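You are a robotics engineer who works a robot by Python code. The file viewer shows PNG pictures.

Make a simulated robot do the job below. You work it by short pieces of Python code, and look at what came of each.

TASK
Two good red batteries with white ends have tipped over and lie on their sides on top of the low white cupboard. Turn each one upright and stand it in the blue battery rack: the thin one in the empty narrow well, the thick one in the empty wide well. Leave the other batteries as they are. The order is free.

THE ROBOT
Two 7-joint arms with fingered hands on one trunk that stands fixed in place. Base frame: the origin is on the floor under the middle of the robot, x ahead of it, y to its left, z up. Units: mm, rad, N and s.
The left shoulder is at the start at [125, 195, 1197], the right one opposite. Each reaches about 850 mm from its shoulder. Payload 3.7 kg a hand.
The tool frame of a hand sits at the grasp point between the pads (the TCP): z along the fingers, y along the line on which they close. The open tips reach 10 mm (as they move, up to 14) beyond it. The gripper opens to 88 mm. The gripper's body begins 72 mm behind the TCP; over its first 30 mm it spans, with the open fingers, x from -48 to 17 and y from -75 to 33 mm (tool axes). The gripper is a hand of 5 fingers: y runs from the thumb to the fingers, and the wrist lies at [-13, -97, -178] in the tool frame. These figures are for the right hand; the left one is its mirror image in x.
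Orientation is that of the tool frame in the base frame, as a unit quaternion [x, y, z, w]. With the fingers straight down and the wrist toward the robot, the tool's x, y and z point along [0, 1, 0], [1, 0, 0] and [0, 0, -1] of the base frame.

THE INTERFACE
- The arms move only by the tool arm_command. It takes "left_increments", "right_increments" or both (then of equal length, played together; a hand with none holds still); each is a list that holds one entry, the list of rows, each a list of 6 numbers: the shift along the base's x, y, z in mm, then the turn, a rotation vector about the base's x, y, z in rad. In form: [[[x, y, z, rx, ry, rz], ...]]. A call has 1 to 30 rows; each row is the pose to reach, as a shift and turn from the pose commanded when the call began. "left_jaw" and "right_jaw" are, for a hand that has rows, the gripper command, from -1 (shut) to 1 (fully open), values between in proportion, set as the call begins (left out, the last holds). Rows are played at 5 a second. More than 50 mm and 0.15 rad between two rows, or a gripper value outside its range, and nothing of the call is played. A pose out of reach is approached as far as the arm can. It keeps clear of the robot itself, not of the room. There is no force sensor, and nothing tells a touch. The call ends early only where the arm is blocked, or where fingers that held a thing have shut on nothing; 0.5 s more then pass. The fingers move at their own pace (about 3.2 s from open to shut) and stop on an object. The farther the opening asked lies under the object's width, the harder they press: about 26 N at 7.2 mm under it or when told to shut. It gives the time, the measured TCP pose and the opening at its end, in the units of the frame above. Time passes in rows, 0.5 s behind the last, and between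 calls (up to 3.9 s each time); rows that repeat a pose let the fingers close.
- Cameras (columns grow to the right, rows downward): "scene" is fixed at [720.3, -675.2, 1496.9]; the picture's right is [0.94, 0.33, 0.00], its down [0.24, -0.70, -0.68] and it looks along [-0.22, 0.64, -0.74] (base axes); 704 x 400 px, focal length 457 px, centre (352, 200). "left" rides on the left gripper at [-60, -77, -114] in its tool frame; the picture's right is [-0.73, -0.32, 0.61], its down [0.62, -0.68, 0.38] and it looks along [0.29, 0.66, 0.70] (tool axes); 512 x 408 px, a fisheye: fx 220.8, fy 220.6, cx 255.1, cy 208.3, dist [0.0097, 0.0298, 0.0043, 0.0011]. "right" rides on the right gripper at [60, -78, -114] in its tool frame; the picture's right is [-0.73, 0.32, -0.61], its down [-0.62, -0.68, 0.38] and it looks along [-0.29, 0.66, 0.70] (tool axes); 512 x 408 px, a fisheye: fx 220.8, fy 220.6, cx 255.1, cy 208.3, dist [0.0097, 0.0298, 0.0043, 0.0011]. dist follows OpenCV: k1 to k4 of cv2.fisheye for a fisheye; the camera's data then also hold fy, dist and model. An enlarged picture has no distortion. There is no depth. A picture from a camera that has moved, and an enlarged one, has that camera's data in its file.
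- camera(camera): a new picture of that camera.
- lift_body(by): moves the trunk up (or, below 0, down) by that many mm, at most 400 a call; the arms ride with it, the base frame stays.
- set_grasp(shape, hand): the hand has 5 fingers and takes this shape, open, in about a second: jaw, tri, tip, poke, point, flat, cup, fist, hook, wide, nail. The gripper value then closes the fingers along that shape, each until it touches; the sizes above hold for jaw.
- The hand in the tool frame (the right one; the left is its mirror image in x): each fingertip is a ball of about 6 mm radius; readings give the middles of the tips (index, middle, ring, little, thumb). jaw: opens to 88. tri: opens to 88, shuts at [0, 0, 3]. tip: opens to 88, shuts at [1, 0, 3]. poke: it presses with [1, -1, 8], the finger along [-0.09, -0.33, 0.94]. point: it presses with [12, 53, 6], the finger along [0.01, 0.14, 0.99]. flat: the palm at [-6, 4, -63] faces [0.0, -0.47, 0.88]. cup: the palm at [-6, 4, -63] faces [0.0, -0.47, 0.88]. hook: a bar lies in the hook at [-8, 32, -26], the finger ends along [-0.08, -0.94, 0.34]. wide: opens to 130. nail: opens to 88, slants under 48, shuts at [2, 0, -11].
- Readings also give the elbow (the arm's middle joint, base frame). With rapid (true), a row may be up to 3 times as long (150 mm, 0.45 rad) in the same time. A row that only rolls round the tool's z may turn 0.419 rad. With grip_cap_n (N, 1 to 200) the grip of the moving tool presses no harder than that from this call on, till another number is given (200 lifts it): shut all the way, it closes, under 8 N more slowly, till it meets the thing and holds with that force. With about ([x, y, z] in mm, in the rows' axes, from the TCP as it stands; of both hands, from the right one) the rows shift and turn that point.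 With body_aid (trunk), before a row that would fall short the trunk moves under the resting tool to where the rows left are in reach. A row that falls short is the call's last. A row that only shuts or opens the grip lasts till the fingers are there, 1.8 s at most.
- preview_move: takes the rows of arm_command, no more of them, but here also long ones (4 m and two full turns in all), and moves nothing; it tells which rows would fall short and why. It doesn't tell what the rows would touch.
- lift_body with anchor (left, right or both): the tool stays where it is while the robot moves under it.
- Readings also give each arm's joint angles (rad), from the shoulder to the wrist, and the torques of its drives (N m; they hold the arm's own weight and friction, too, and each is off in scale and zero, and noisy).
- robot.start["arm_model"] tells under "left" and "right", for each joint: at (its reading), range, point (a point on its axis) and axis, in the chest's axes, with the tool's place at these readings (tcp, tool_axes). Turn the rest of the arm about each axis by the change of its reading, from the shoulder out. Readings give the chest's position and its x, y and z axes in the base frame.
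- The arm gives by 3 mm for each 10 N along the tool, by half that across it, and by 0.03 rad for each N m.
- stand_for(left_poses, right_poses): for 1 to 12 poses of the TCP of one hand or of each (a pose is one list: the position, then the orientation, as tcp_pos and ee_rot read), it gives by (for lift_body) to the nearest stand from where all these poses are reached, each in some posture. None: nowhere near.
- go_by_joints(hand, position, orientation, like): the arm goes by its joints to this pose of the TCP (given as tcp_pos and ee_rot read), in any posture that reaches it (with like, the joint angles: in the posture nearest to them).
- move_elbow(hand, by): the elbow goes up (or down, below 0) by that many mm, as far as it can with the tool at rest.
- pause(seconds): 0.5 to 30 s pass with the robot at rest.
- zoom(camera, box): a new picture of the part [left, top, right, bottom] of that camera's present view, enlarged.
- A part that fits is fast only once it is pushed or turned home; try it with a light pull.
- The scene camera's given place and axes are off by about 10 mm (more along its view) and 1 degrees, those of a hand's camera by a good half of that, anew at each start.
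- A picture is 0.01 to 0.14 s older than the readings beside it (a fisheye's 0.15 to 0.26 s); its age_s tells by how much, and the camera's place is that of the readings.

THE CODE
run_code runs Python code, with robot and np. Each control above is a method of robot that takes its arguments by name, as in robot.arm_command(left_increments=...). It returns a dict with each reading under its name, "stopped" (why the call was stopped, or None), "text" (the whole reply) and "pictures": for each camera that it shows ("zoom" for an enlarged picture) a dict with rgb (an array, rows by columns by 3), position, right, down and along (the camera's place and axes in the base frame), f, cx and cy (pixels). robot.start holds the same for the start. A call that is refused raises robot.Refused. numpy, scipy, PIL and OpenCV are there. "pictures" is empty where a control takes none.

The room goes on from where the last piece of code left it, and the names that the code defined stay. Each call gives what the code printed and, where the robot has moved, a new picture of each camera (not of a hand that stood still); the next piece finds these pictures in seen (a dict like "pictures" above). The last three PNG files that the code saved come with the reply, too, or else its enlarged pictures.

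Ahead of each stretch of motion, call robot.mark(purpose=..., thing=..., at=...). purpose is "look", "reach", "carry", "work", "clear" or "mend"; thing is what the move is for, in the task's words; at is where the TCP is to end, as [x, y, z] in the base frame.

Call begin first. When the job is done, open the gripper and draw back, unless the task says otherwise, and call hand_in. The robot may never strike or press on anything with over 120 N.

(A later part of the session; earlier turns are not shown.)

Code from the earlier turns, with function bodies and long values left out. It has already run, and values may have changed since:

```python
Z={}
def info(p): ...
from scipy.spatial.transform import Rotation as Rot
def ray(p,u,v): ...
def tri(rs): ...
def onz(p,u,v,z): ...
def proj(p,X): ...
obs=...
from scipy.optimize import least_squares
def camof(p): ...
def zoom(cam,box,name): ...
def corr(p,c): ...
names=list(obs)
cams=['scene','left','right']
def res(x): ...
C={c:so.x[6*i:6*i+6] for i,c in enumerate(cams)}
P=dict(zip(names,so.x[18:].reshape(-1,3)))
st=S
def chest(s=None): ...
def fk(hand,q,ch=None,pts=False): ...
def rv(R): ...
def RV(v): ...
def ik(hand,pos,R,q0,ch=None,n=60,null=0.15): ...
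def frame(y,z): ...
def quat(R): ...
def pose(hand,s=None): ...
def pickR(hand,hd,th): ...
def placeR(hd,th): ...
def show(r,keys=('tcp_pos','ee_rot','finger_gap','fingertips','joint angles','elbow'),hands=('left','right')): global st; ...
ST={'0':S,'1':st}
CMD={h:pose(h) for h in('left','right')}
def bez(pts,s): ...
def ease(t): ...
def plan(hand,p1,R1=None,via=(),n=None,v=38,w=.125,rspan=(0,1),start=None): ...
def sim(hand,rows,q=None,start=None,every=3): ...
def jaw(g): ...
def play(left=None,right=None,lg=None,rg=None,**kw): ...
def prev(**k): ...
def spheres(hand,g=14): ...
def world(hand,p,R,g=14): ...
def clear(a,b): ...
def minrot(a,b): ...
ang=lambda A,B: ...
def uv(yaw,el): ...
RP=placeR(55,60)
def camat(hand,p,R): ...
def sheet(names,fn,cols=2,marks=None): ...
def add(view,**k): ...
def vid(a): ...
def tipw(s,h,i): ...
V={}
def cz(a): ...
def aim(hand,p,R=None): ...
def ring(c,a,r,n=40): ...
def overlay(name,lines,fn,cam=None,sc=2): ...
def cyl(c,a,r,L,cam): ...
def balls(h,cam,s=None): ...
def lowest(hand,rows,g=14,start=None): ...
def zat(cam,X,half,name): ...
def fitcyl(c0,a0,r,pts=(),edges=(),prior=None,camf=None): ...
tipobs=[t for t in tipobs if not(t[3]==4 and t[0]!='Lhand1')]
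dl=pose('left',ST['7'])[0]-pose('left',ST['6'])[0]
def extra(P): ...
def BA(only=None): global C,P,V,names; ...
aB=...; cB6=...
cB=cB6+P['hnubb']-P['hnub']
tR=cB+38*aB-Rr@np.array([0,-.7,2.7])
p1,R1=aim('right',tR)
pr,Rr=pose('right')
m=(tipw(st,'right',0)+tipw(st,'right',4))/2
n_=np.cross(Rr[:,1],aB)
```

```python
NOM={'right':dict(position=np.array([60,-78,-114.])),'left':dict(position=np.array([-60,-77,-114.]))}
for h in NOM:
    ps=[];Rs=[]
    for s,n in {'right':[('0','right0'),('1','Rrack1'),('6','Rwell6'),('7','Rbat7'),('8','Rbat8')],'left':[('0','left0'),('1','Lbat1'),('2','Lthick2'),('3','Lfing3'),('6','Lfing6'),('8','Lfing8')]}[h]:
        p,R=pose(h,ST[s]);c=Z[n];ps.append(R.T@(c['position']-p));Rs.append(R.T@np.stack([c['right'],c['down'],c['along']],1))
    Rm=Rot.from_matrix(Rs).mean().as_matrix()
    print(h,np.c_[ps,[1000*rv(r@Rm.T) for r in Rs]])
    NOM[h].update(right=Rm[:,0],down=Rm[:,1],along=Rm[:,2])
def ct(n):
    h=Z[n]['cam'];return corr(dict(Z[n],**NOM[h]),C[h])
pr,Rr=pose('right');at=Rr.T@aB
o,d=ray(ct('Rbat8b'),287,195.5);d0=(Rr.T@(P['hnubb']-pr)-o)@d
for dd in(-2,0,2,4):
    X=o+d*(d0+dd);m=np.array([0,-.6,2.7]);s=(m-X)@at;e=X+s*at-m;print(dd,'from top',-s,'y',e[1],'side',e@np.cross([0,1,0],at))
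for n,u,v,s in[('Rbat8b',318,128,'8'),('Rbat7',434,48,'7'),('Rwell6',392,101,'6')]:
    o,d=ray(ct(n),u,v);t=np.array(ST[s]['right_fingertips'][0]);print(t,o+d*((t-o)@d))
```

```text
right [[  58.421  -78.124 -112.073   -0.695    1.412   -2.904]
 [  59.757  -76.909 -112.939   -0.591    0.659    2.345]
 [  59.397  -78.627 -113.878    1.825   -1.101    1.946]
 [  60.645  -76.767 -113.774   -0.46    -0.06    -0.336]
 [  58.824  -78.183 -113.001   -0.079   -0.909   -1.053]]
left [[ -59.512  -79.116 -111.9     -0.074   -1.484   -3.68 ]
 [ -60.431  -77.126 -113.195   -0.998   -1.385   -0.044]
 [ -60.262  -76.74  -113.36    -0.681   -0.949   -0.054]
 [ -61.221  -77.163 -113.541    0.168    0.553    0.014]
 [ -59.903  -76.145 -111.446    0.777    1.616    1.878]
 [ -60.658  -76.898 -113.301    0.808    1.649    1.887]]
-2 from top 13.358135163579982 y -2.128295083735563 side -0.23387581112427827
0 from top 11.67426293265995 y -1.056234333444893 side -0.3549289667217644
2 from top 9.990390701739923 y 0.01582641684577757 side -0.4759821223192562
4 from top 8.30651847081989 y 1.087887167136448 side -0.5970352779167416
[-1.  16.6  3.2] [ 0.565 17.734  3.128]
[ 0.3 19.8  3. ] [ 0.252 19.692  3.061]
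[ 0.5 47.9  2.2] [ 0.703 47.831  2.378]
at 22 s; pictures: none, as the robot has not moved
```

```python
robot.mark(purpose='reach',thing='thick red battery',at=tR.tolist())
r=play(right=[[0,0,0,0,0,0]],rg=0,grip_cap_n=10);ST['9']=st;print(pose('left')[0],st['left_finger_gap'])
zoom('right',[205,215,295,305],'Rbat9');zoom('left',[215,210,305,300],'Lfing9')
sheet(['Rbat9','Lfing9'],'a.png')
```

```text
t 23.0 stopped None chest [200.5, 1.4, 1093.8] [0.8231, 0.0, -0.5679]
right {'tcp_pos': [706.4, -201.5, 978.7], 'ee_rot': [0.808, 0.484, 0.041, -0.333], 'finger_gap': 10.6, 'fingertips': [[1.1, 10.0, 3.1], [-6.7, -2.8, -42.7], [-21.3, -6.0, -49.8], [-29.7, -7.2, -54.6], [0.1, -11.4, 2.2]], 'joint angles': [1.852, 0.901, -0.876, 1.714, 1.443, -1.62, 1.337], 'elbow': [439.4, -441.8, 1029.5]}
right err [-0.042  0.74  -0.265] [-0.002 -0.003  0.   ] torques [16.92, 3.08, 7.64, 1.32, 0.1, 0.27, 0.0]
[ 689.  -196.2  954.6] 8.5
at 23 s; pictures: scene, right, a.png
```

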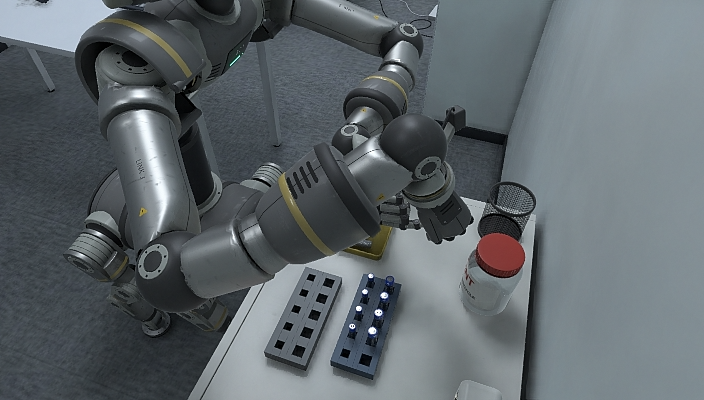

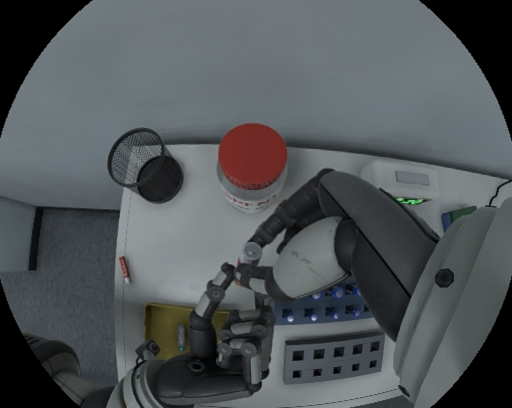

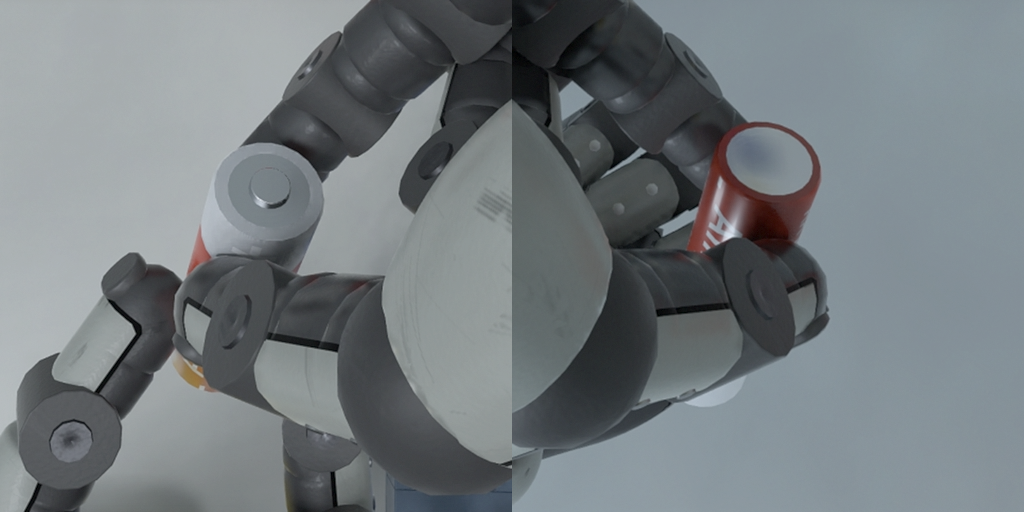

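```python
robot.mark(purpose='clear',thing='thick red battery',at=[595,-165,985])
r=play(left=[[0,0,0,0,0,0]],lg=30);print(st['right_finger_gap'])
assert st['left_finger_gap']>22 and st['right_finger_gap']>6
p0,R0=CMD['left']
r=play(left=plan('left',[595,-165,985],None,via=[p0-55*R0[:,2]],n=6));ST['10']=st
show(r,hands=['right'])
zoom('right',[205,215,295,305],'Rbat10');zat('left',cB+25*aB,42,'Lbat10');zat('scene',cB+25*aB,35,'Sbat10')
```

```text
t 24.7 stopped None chest [200.5, 1.4, 1093.8] [0.8231, 0.0, -0.5679]
left {'tcp_pos': [689.0, -196.2, 954.6], 'ee_rot': [0.655, -0.088, 0.75, 0.021], 'finger_gap': 30.3, 'fingertips': [[0.1, 20.7, 3.3], [6.4, -4.3, -41.0], [20.9, -6.0, -47.0], [31.5, -6.8, -54.0], [0.0, -22.2, 3.2]], 'joint angles': [1.895, 0.204, -1.684, 1.866, -0.426, -0.894, -0.03], 'elbow': [533.1, 232.9, 986.9]}
left err [-1.  -1.2 -0.4] [-0.     0.006  0.   ] torques [14.84, -2.13, 7.31, 1.99, -0.49, -0.18, 0.25]
10.5
t 26.4 stopped None chest [200.3, 1.4, 1094.1] [0.8236, 0.0, -0.5671]
left {'tcp_pos': [595.6, -165.9, 984.6], 'ee_rot': [0.655, -0.089, 0.75, 0.021], 'finger_gap': 30.3, 'fingertips': [[0.1, 20.7, 3.3], [8.1, -2.6, -39.5], [20.9, -6.0, -47.0], [31.1, -7.3, -52.0], [0.0, -22.2, 3.2]], 'joint angles': [1.897, 0.253, -1.691, 2.229, -0.361, -1.187, -0.166], 'elbow': [530.2, 250.2, 988.1]}
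left err [ 0.6 -0.9 -0.4] [ 0.001  0.006 -0.001] torques [13.07, -1.67, 6.18, 1.88, -0.62, -0.05, 0.22]
t 26.4 stopped None chest [200.3, 1.4, 1094.1] [0.8236, 0.0, -0.5671]
right {'tcp_pos': [706.4, -201.5, 978.7], 'ee_rot': [0.808, 0.485, 0.041, -0.333], 'finger_gap': 10.5, 'fingertips': [[1.1, 10.0, 3.1], [-6.5, -2.4, -49.2], [-20.5, -4.9, -55.2], [-31.2, -4.6, -58.4], [0.1, -11.4, 2.2]], 'joint angles': [1.85, 0.901, -0.876, 1.712, 1.443, -1.62, 1.335], 'elbow': [439.4, -441.8, 1029.5]}
at 26 s; pictures: scene, left, 108_zoom.png, 110_zoom.png, 112_zoom.png
```

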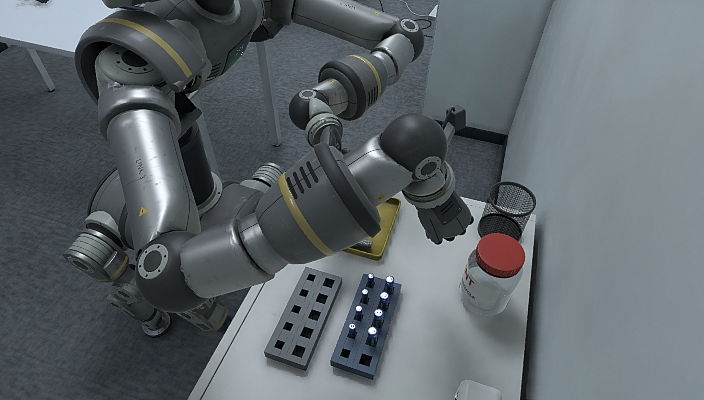

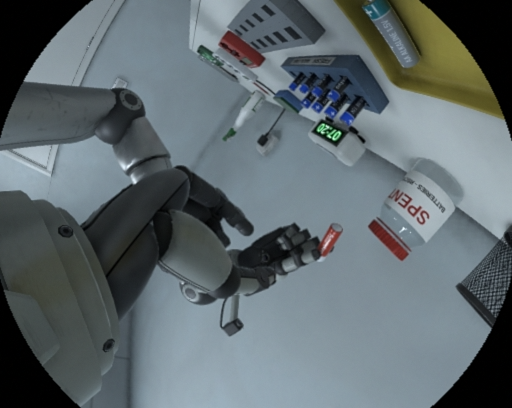

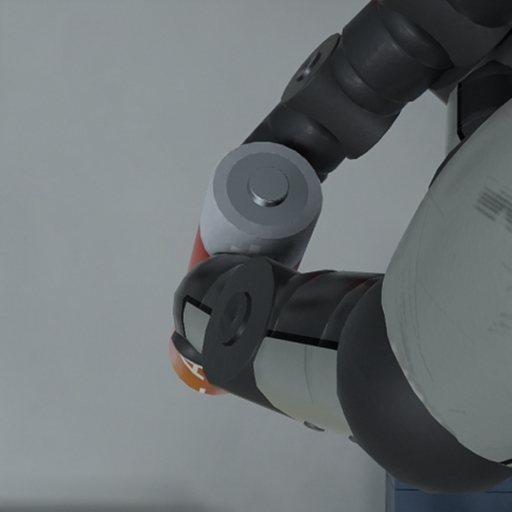

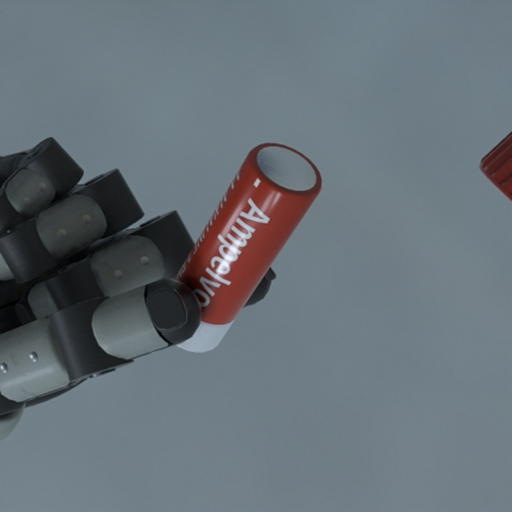

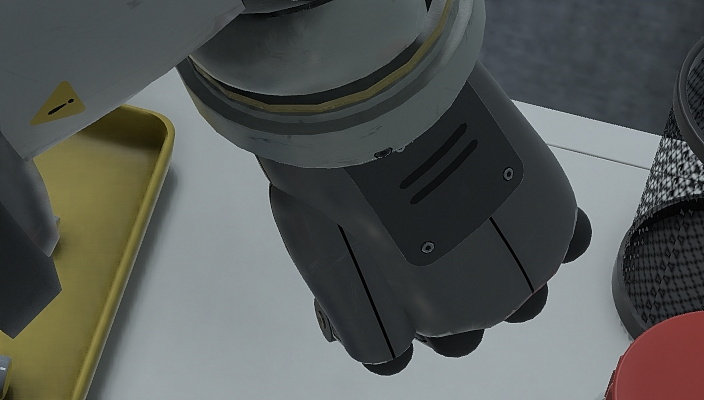

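```python
zat('left',[P['wellW'],P['n4']],52,'Lrack10')
print(proj(cz('Lrack10'),[P[k] for k in('c1','c2','c3','c4','n1','w1','n4','w4','wellN','wellW')]).round(1))
def tw(c,p,R):
    c=dict(c);c['position']=p+R@c['position']
    for k in('right','down','along'):c[k]=R@c[k]
    return c
pr,Rr=pose('right')
cf=lambda n:tw(ct(n),pr,Rr) if Z[n].get('cam')=='right' else cz(n)
cB,aB=fitcyl(cB,aB,7.0,pts=[('Rbat10',268,183,50.5),('Lbat10',287,168,0)],edges=[('Rbat10',191,262),('Rbat10',300,266),('Rbat10',168.5,346),('Rbat10',205,205),('Lbat10',177,277),('Lbat10',234,320),('Lbat10',245,161),('Lbat10',316,196)],camf=cf)
cBt,aBt=Rr.T@(cB-pr),Rr.T@aB;print(cB,aB,cBt,aBt,cBt+39*aBt)
RP1=minrot(RP@aBt,[0,0,1])@RP
well=P['wellW'].copy();tP=well+[0,0,8]-RP1@cBt;print(tP,RP1)
rowsR=plan('right',tP,RP1,via=[[690,-330,985],tP+[0,-8,70]],rspan=(0,.75),v=30)
print(len(rowsR));sim('right',rowsR)
p0,R0=CMD['right'];A=world('left',*pose('left'),22)
print([(p0+r[:3]+RV(r[3:])@R0@cBt).round().tolist() for r in rowsR])
print([int(clear(A,world('right',p0+r[:3],RV(r[3:])@R0)).min()) for r in rowsR])
sheet(['Lrack10'],'a.png',1)
```

```text
[[ 83.2 198.6]
 [180.  309.7]
 [347.5 177.2]
 [458.8 362.9]
 [117.2 298.9]
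 [157.5 365.5]
 [260.3 327. ]
 [302.4 414.3]
 [128.5 230.5]
 [175.3 285.4]]
res [ 0.01  0.48 -0.01 -0.16 -0.2   0.09 -0.35  0.42  0.04 -0.4  -0.58  0.67  0.07  0.07]
[ 689.177 -194.777  946.626] [ 0.448 -0.118  0.886] [-16.463  -0.058  33.16 ] [ 0.491 -0.042 -0.87 ] [ 2.694 -1.695 -0.771]
[ 656.941 -385.914  864.692] [[ 0.517  0.818  0.252]
 [ 0.701 -0.573  0.424]
 [ 0.491 -0.042 -0.87 ]]
12
0 [ 704.289 -217.983  979.43 ] [ 1.846  0.951 -0.878  1.728  1.448 -1.596  1.319] 0.0 0.41 [ 424. -451. 1033.]
3 [ 689.473 -295.781  971.231] [ 1.759  1.196 -0.855  1.847  1.406 -1.422  1.264] 0.0 0.58 [ 355. -495. 1043.]
6 [ 669.097 -362.891  935.482] [ 1.561  1.483 -0.878  2.001  1.257 -1.046  1.33 ] 0.0 0.51 [ 271. -523. 1068.]
9 [ 658.005 -386.033  886.339] [ 1.433  1.585 -0.976  2.051  1.04  -0.789  1.493] 0.0 0.46 [ 243. -527. 1082.]
11 [ 656.941 -385.914  864.692] [ 1.4    1.575 -1.007  2.043  0.975 -0.742  1.535] 0.0 0.47 [ 245. -527. 1077.]
[[688.0, -211.0, 947.0], [686.0, -234.0, 946.0], [683.0, -262.0, 943.0], [679.0, -290.0, 936.0], [674.0, -317.0, 927.0], [670.0, -340.0, 914.0], [666.0, -359.0, 899.0], [663.0, -373.0, 882.0], [660.0, -380.0, 865.0], [658.0, -383.0, 849.0], [657.0, -384.0, 836.0], [657.0, -383.0, 828.0]]
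[87, 91, 101, 117, 135, 150, 145, 138, 133, 129, 126, 123]
at 26 s; pictures: a.png
```

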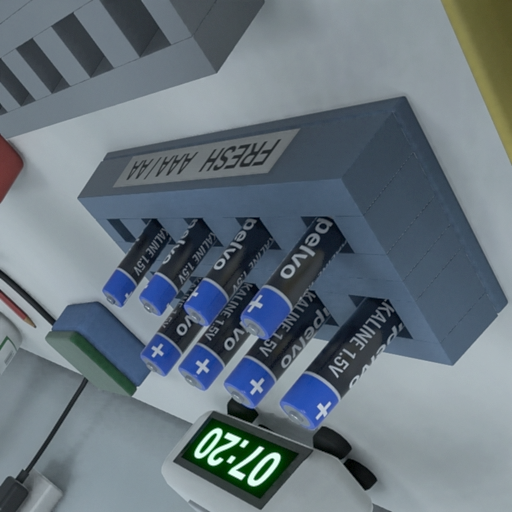

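```python
add('Lrack10',c1=(77,199),c3=(341,179),c4=(452,366),n1=(112,299),w1=(152,367),n4=(253,329),w4=(295,417),b3=(405,95),b4=(509,304))
robot.mark(purpose='carry',thing='thick red battery',at=(tP-[0,0,24]).tolist())
r=play(right=rowsR);ST['11']=st
zoom('right',[205,215,295,305],'Rbat11');zat('right',[P['n1'],P['w1'],P['wellN']],60,'Rrack11')
zat('left',well+[0,0,20],26,'Lbat11');zat('scene',well+[0,0,15],34,'Sbat11')
sheet(['Rbat11','Rrack11'],'a.png');sheet(['Lbat11'],'b.png',1);sheet(['Sbat11'],'c.png',1)
for n in('Rrack11','Lbat11','Sbat11'):print(n,proj(cz(n),[P[k] for k in('c1','c2','n1','w1','wellN','wellW')]).round(1).tolist())
```

```text
t 29.1 stopped None chest [200.3, 1.4, 1094.1] [0.8236, 0.0, -0.5672]
right {'tcp_pos': [657.3, -385.6, 864.1], 'ee_rot': [0.859, 0.443, 0.216, -0.139], 'finger_gap': 10.5, 'fingertips': [[1.1, 10.0, 3.1], [-6.5, -2.4, -49.2], [-20.5, -4.9, -55.2], [-31.2, -4.6, -58.4], [0.1, -11.4, 2.2]], 'joint angles': [1.3, 1.571, -0.904, 2.04, 0.984, -0.742, 1.525], 'elbow': [246.0, -526.5, 1078.7]}
right err [ 0.359  0.314 -0.592] [0.006 0.002 0.005] torques [8.0, 9.98, 7.6, 0.86, -0.21, 0.44, 0.05]
Rrack11 [[478.4, 326.4], [396.9, 51.3], [241.6, 278.4], [218.7, 104.4], [382.3, 262.5], [350.2, 127.4]]
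Lbat11 [[104.4, -2.1], [318.9, 244.1], [179.8, 220.3], [269.0, 367.9], [204.8, 68.6], [308.5, 190.4]]
Sbat11 [[143.3, 230.2], [396.7, 316.6], [273.3, 29.7], [392.4, 56.1], [231.9, 188.6], [350.1, 228.3]]
at 29 s; pictures: scene, right, a.png, b.png, c.png
```

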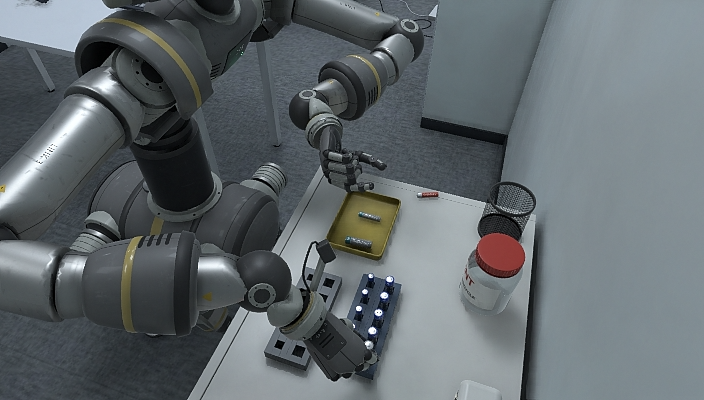

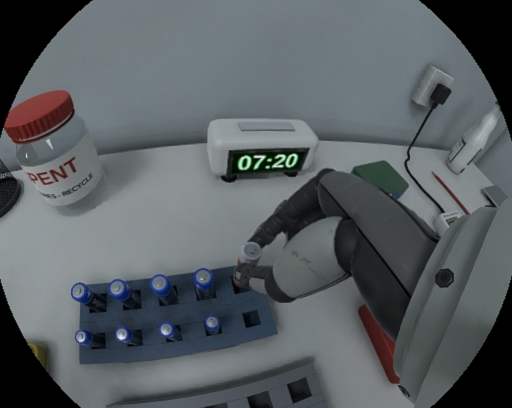

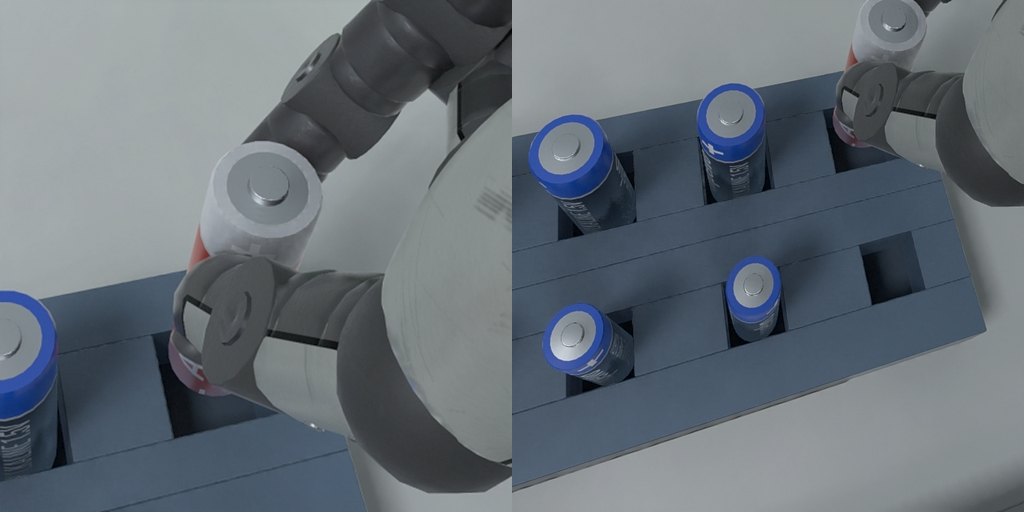

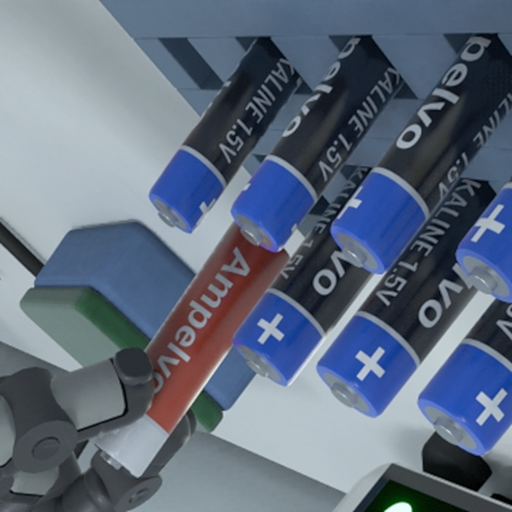

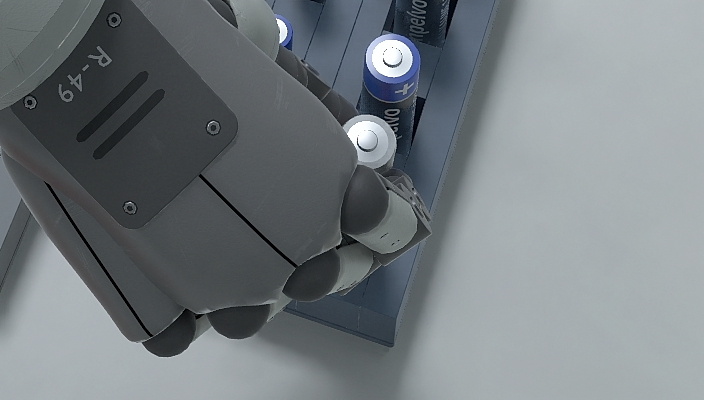

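```python
add('Rrack11',n1=(241,284),w1=(218,110),c1=(474,330),wellN=(380,267.5))
add('Rbat11',knub=(268,183),wa=(152,335),wb=(174,438));add('Rwell6',wa=(244,145),wb=(227,212))
add('Lbat11',n1=(168,218),w1=(258,366),knub=(110,462));add('Sbat11',w1=(393,56),knub=(368,139))
def BA(only=None):
    global C,P,V,names
    names=[k for k in obs if len(obs[k])>1 or k in P]
    vs=sorted({vid(o[0]) for k in names for o in obs[k] if camof(Z[o[0]])!='scene'})
    views={o[0] for k in names for o in obs[k]};vv={a:(camof(Z[a]),vid(a)) for a in views}
    nv=len(vs)
    def unpack(x):return {c:x[6*i:6*i+6] for i,c in enumerate(cams)},dict(zip(vs,x[18:18+6*nv].reshape(-1,6))),dict(zip(names,x[18+6*nv:].reshape(-1,3)))
    def res(x,verbose=False):
        C,V,P=unpack(x);r=[]
        for c in cams:
            s=1 if c=='scene' else .55
            r+=list(C[c][:3]/(np.array([7,7,12])*s))+list(C[c][3:]/(.012*s))
        for v in vs:r+=list(V[v][:3]/.7)+list(V[v][3:]/.0018)
        cc={a:corr(Z[a],C[vv[a][0]]+V.get(vv[a][1],0)) for a in views}
        for k in names:
            for a,u,v in obs[k]:
                sg=1.0 if k not in('thick+','thin-','tc1') else 3
                if a=='thin':sg*=3
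                if a=='Lbat11':sg*=2
                e=proj(cc[a],P[k])[0]-[u,v];r+=list(e/sg)
                if verbose and np.linalg.norm(e)>2.5*sg:print('big',k,a,e)
        for a,s,h,i,u,v in tipobs:
            if camof(Z[a])==h:
                o,d=ray(corr(dict(Z[a],**NOM[h]),C[h]),u,v);e=np.cross(np.array(ST[s][h+'_fingertips'][i])-o,d);r+=list(e/.6)
            else:
                o,d=ray(corr(Z[a],C[camof(Z[a])]),u,v);e=np.cross(tipw(ST[s],h,i)-o,d);r+=list(e/1.)
        zs=[P[k][2] for k in['c1','c2','c3','c4','wellN','wellW','wa','wb']];r+=list((zs-np.mean(zs))/.15)
        zs=[P['thin+'][2]-5.25,P['thin-'][2]-5.25,P['thick+'][2]-7.,P['thick-'][2]-7.,P['tc1'][2],P['tc2'][2],P['b3'][2],P['b4'][2]];r+=list((zs-np.mean(zs))/.3)
        r+=[(P['n1'][2]-P['n4'][2])/.2,(P['w1'][2]-P['w4'][2])/.2]+extra(P)
        return np.array(r)
    x0=np.r_[np.concatenate([C[c] for c in cams]),np.concatenate([V.get(v,np.zeros(6)) for v in vs]),np.concatenate([P[k] if k in P else tri([ray(cz(a),u,w) for a,u,w in obs[k]])[0] for k in names])]
    so=least_squares(res,x0,x_scale='jac',loss='soft_l1',f_scale=2,max_nfev=15);print('cost',so.cost,len(so.fun),len(x0))
    res(so.x,True);C,V,P=unpack(so.x)
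    for c in cams:print(c,C[c])
    for k in only or names:print(k,P[k].round(1))
BA(['thin+','thin-','wellN','wellW','wa','wb','w1','knub','b3'])
print('view corr',V[vid('Rbat11')],V[vid('Lbat11')])
cB,aB=fitcyl(well+[0,0,8],[0,0,1],7.0,prior=lambda c,a:2*(c+50.5*a-P['knub']),edges=[('Rbat11',191,262),('Rbat11',300,266),('Rbat11',168.5,346),('Lbat11',147,347),('Lbat11',229,230),('Lbat11',171,431),('Lbat11',232,345),('Lbat11',285,264)])
print(cB,aB,'well',P['wellW'])
sq=lambda c,w:c+np.array([[1,1,0],[1,-1,0],[-1,-1,0],[-1,1,0],[1,1,0]])*w/2
for n in('Rbat11','Lbat11'):overlay(n,cyl(cB,aB,7,49.3,cz(n))+[sq(P['wellW'],16.5)],n+'.png')
```

```text
cost 107.86039105419613 392 180
big c1 Rrack11 [1.698 2.172]
big knub Lbat11 [ 2.919 -5.255]
big knub Sbat11 [-1.265 -9.465]
scene [ 6.05   0.177 10.349  0.003  0.014 -0.002]
left [ 3.495 -0.59  -9.471  0.001 -0.015  0.004]
right [ 0.227 -4.365 -0.688  0.008  0.008  0.004]
thin+ [649.9 -10.8 805. ]
thin- [690.2   5.6 804.9]
wellN [ 625.  -383.6  819.1]
wellW [ 657.1 -383.6  819.1]
wa [ 665.4 -375.4  818.9]
wb [ 649.1 -375.5  819. ]
w1 [ 656.9 -351.4  853.4]
knub [ 659.2 -384.   878.5]
b3 [ 607.3 -237.5  799.5]
view corr [ 0.209 -0.876 -0.17   0.003  0.001 -0.   ] [1.182 0.019 0.087 0.    0.002 0.001]
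res [-0.21  0.06  0.13 -0.   -0.45 -0.06  0.09 -0.49 -0.04 -0.07 -0.  ]
[ 656.734 -382.629  828.114] [ 0.048 -0.027  0.998] well [ 657.135 -383.604  819.071]
at 29 s; pictures: Rbat11.png, Lbat11.png
```

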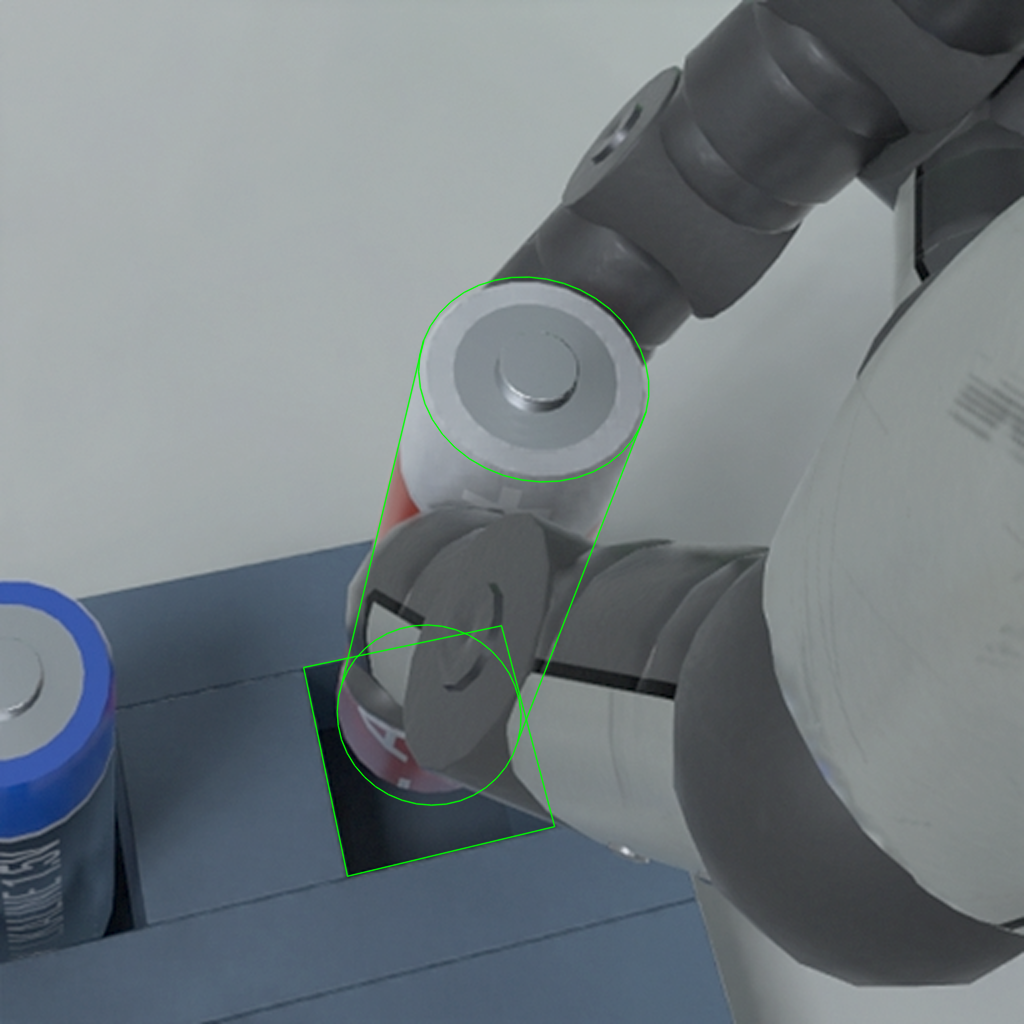

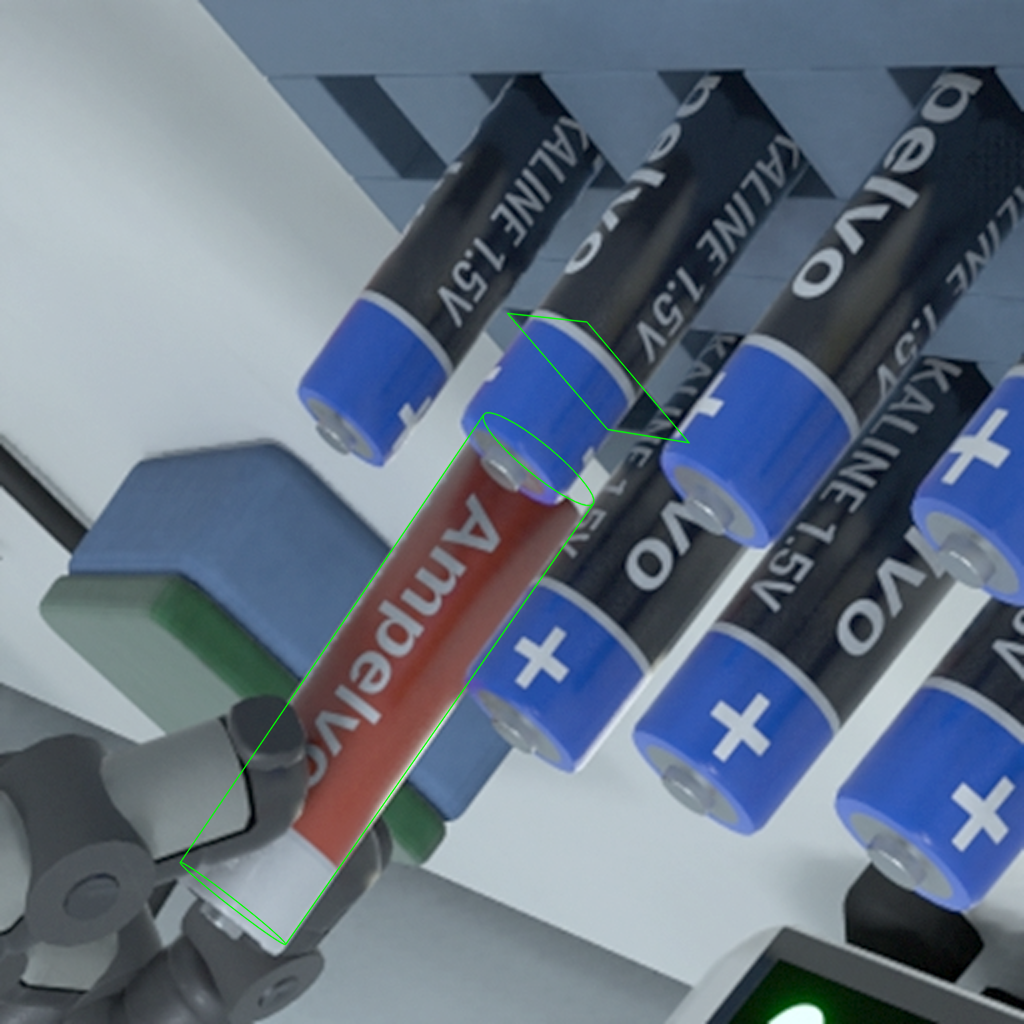

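```python
zoom('right',[205,215,295,305],'Rbat11b');zoom('right',[180,235,290,345],'Rrack11b')
zat('left',well+[0,0,22],28,'Lbat11b');zat('scene',well+[0,0,30],30,'Sbat11b')
sheet(['Rbat11b','Rrack11b'],'a.png');sheet(['Lbat11b'],'b.png',1);sheet(['Sbat11b'],'c.png',1)
for n in('Rbat11','Rrack11','Rbat11b','Rrack11b','Lbat11','Lbat11b','Sbat11b'):print(n,Z[n]['position'],proj(cz(n),[P[k] for k in('c1','c2','n1','w1','wa','wb','knub')]).round(1).tolist())
```

```text
Rbat11 [ 597.1 -348.3  996.5] [[422.6, 699.2], [289.8, 247.4], [36.2, 621.8], [-1.8, 336.0], [152.0, 334.0], [174.1, 436.6], [268.4, 182.5]]
Rrack11 [ 597.1 -348.3  996.5] [[475.7, 332.2], [394.8, 56.8], [240.2, 285.0], [217.1, 110.8], [310.8, 109.6], [324.2, 172.1], [381.7, 17.3]]
Rbat11b [ 597.1 -348.3  996.5] [[422.6, 699.2], [289.8, 247.4], [36.2, 621.8], [-1.8, 336.0], [152.0, 334.0], [174.1, 436.6], [268.4, 182.5]]
Rrack11b [ 597.1 -348.3  996.5] [[448.0, 430.5], [351.7, 102.8], [167.8, 374.4], [140.2, 167.0], [251.7, 165.6], [267.7, 240.0], [336.1, 55.7]]
Lbat11 [505.4 -66.9 919.7] [[94.2, -4.0], [309.6, 242.7], [168.1, 219.3], [257.4, 367.7], [344.7, 220.1], [293.9, 160.9], [112.9, 456.7]]
Lbat11b [505.4 -66.9 919.7] [[110.9, 7.4], [311.9, 237.6], [179.9, 215.7], [263.2, 354.2], [344.7, 216.4], [297.4, 161.2], [128.4, 437.3]]
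Sbat11b [ 720.3 -675.2 1496.9] [[116.6, 268.7], [403.9, 367.0], [263.4, 41.3], [398.4, 70.7], [396.1, 245.6], [327.9, 223.2], [368.8, 153.5]]
at 29 s; pictures: a.png, b.png, c.png
```

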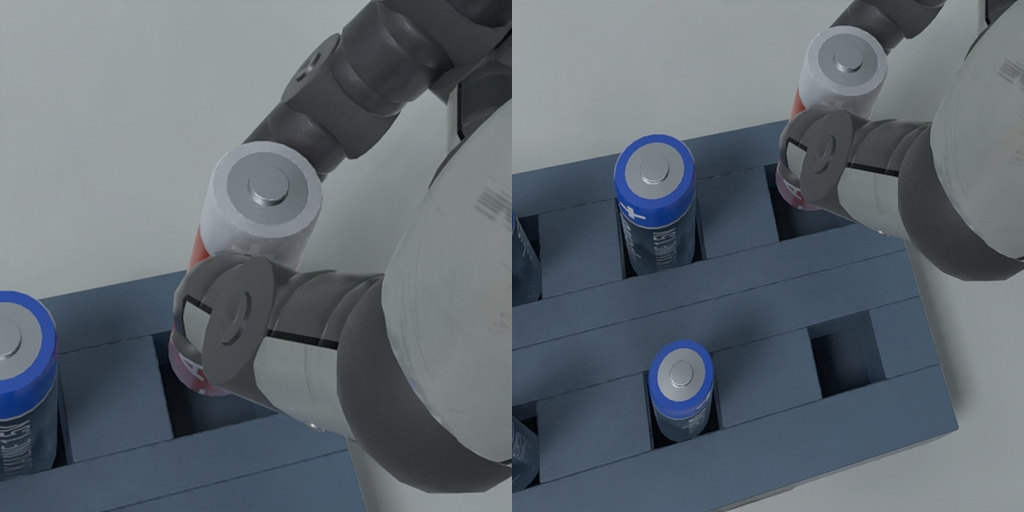

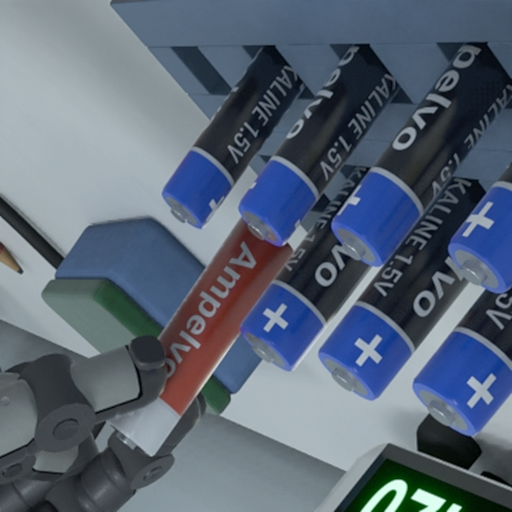

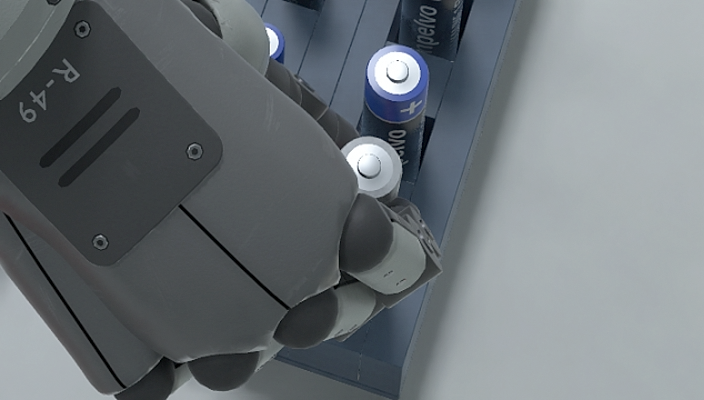

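```python
def rackl():
    L=[np.array([P[k] for k in('c1','c2','c4','c3','c1')])]
    dy=(P['c3']+P['c4']-P['c1']-P['c2']);dy/=np.linalg.norm(dy)
    for i in range(5):L+=[sq(P['wellW']+32*i*dy,16.5),sq(P['wellN']+32*i*dy,13)]
    for k in('n1','n4','w1','w4','knub'):L.append(ring(P[k],[0,0,1],2.6 if k[0]!='n' else 1.9))
    return L
zoom('right',[65,225,290,375],'Rall11');zoom('scene',[335,265,425,385],'Sall11')
overlay('Rall11',rackl(),'a.png');overlay('Sall11',rackl(),'b.png');overlay('Sbat11b',rackl(),'c.png')
```

```text
at 29 s; pictures: a.png, b.png, c.png
```

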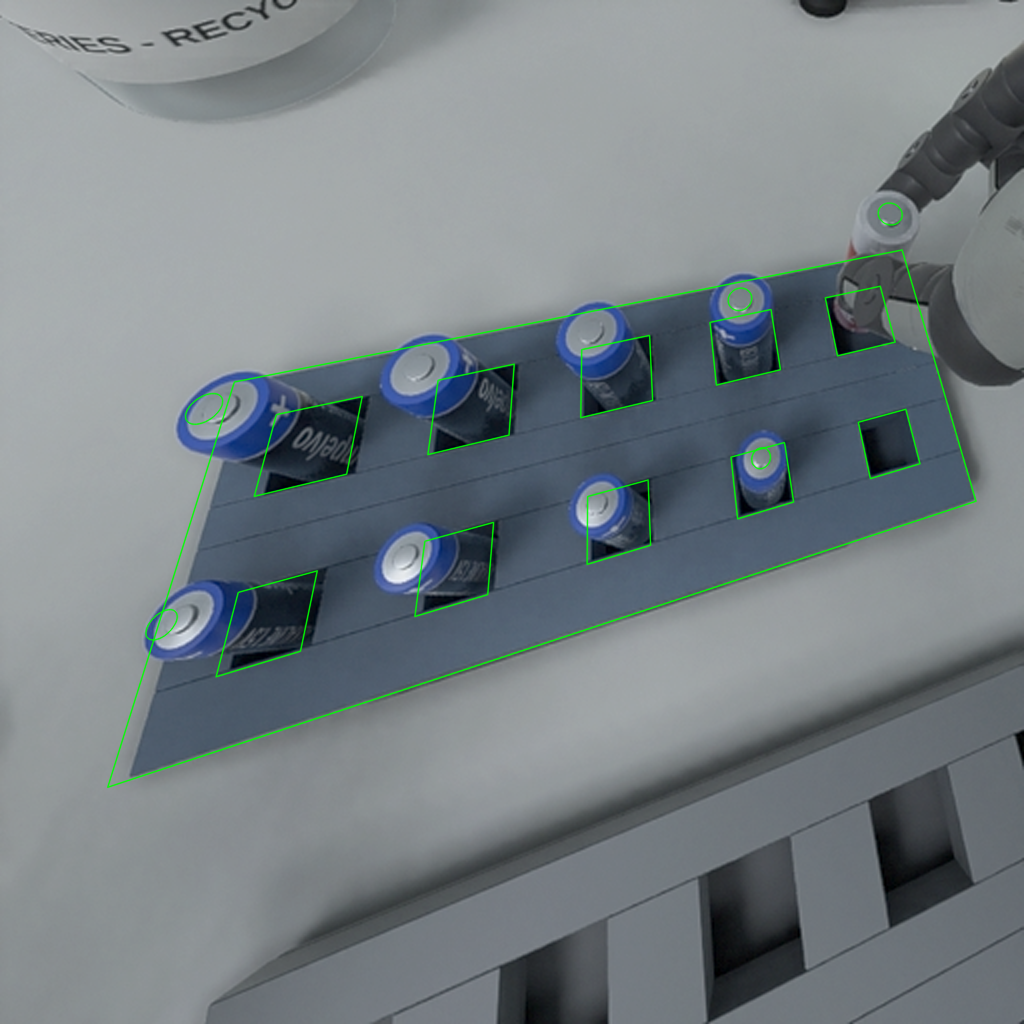

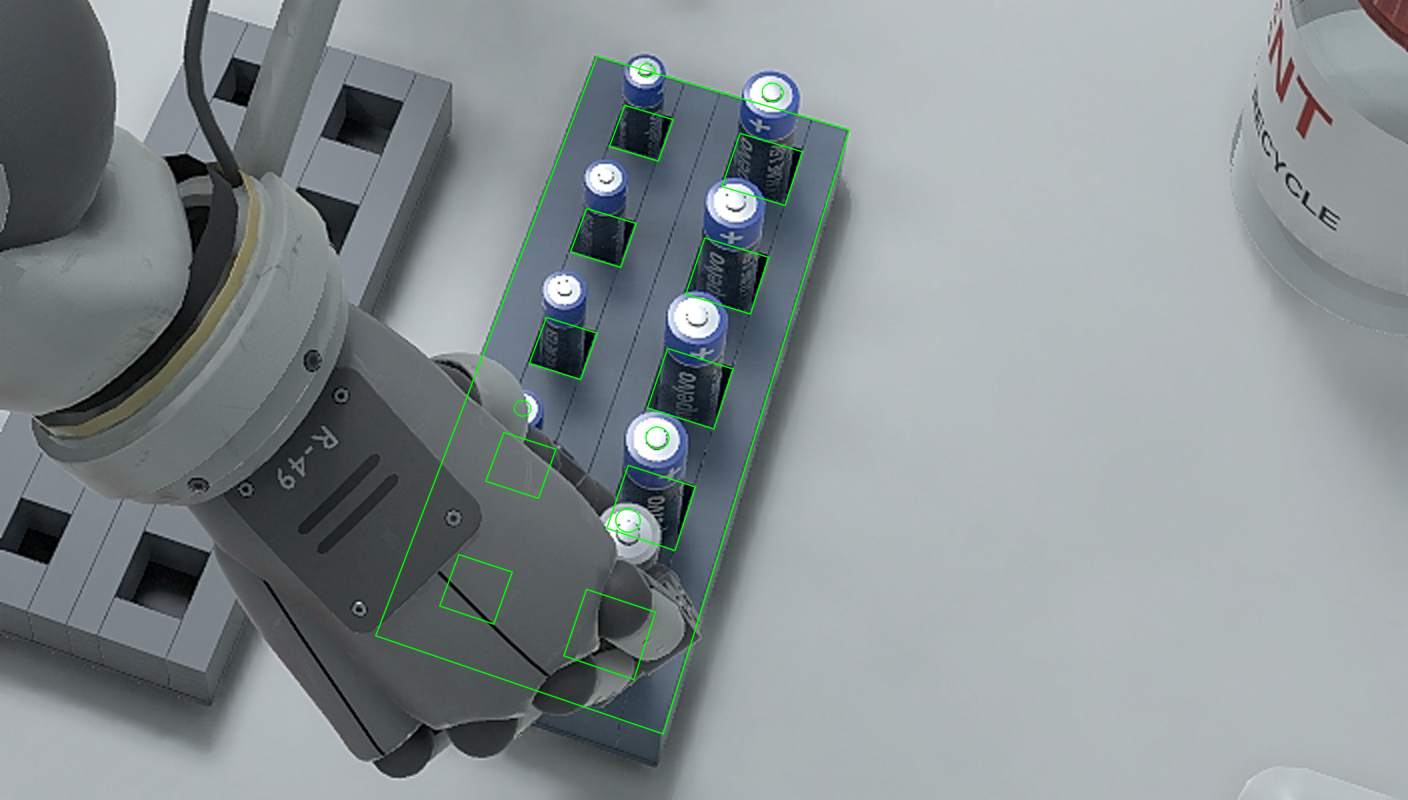

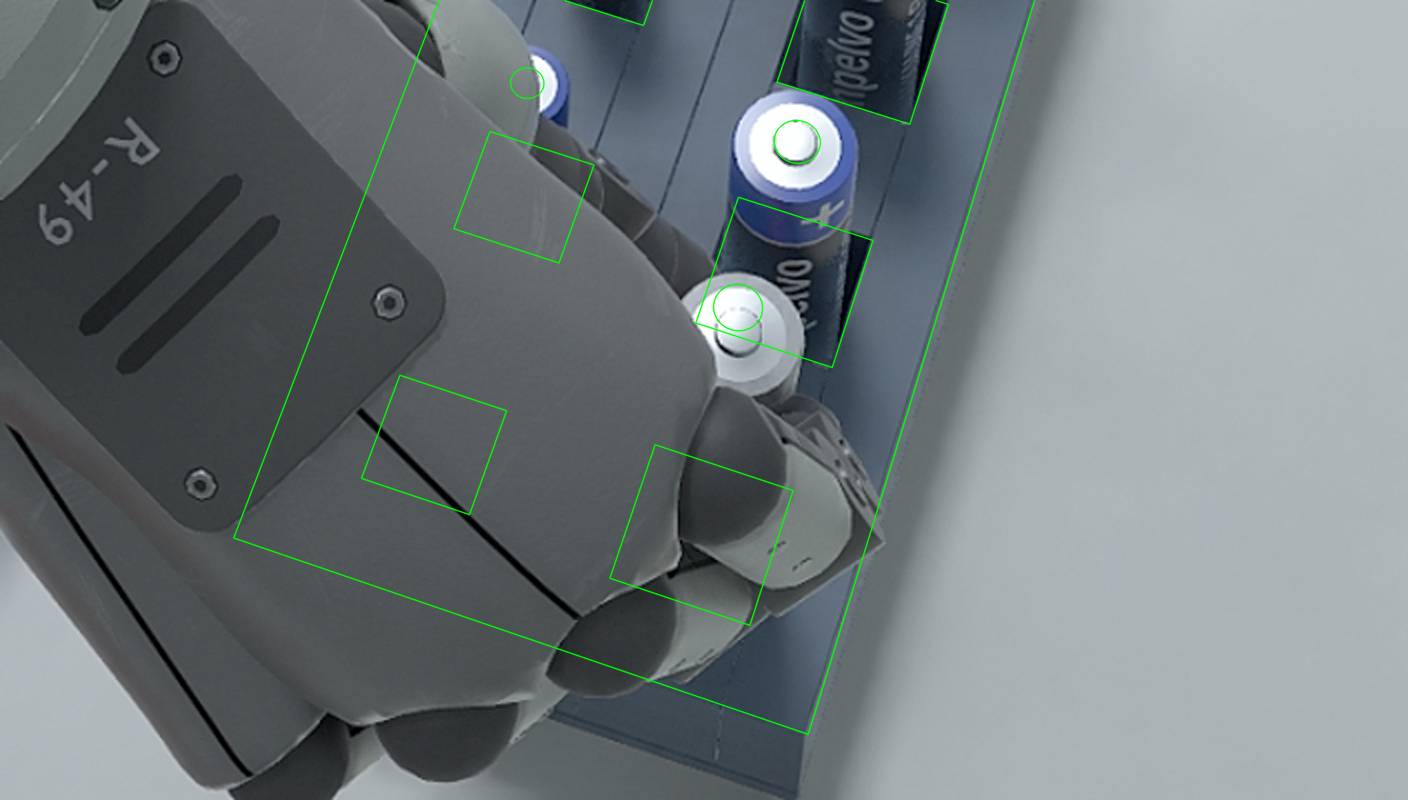

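```python
def pnp(pts,wp=30,wr=.1,foc=False):
    n0=pts[0][0];h=camof(Z[n0])
    def cam(n,x):
        c=corr(Z[n],C[h]+x[:6]);c['f']=c['f']*(1+x[6]);return c
    def res(x):return np.r_[np.concatenate([proj(cam(n,x),P[k] if isinstance(k,str) else k)[0]-[u,v] for n,k,u,v in pts]),x[:3]/wp,x[3:6]/wr,x[6]/(.05 if foc else 1e-6)]
    so=least_squares(res,np.zeros(7),x_scale='jac');print('pnp res',so.fun[:-7].round(1));print('x',so.x,'world shift',cam(n0,so.x)['position']-corr(Z[n0],C[h])['position'])
    return so.x[:6]
pts=[('Rall11','c3',65.5,388),('Rall11','c1',487.5,250),('Rall11','n4',88.5,310),('Rall11','w4',108.5,203),('Rall11','n1',382.5,229),('Rall11','w1',371.5,149.5),
('Rrack11b','n1',169.5,373),('Rrack11b','w1',143,168),('Rrack11b','c1',446.5,429),('Rbat11','wa',152,335),('Rbat11','wb',174,438),('Rrack11','wellN',380,267.5)]
pnp(pts,foc=True);x=pnp(pts)
V[vid('Rbat11')]=x
print(tri([ray(cz(a),u,v) for a,u,v in obs['knub']]))
```

```text
pnp res [-1.9 -0.4 -0.3 -0.4  1.3 -1.2 -0.3  1.  -1.2 -0.6 -1.   0.6  0.7  0.1 -0.8  1.1  0.1 -0.4  0.5  0.4  0.6 -0.7  0.1 -0. ]
x [ 0.233 -3.074 -4.193 -0.006  0.001 -0.001  0.02 ] world shift [-0.013  0.599  5.169]
pnp res [-2.2  0.  -0.5 -0.5  0.8 -0.9  0.5  1.  -1.5 -0.6 -0.9  0.7  0.1  0.2 -0.6  1.3 -0.5 -0.7  1.4  0.6  1.1 -1.  -0.1 -0.4]
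x [ 1.012 -2.488 -2.244 -0.    -0.003  0.001  0.   ] world shift [ 0.423 -0.622  3.419]
(array([ 660.01 , -385.286,  878.819]), [1.0, 0.7, 0.9])
at 29 s; pictures: none, as the robot has not moved
```

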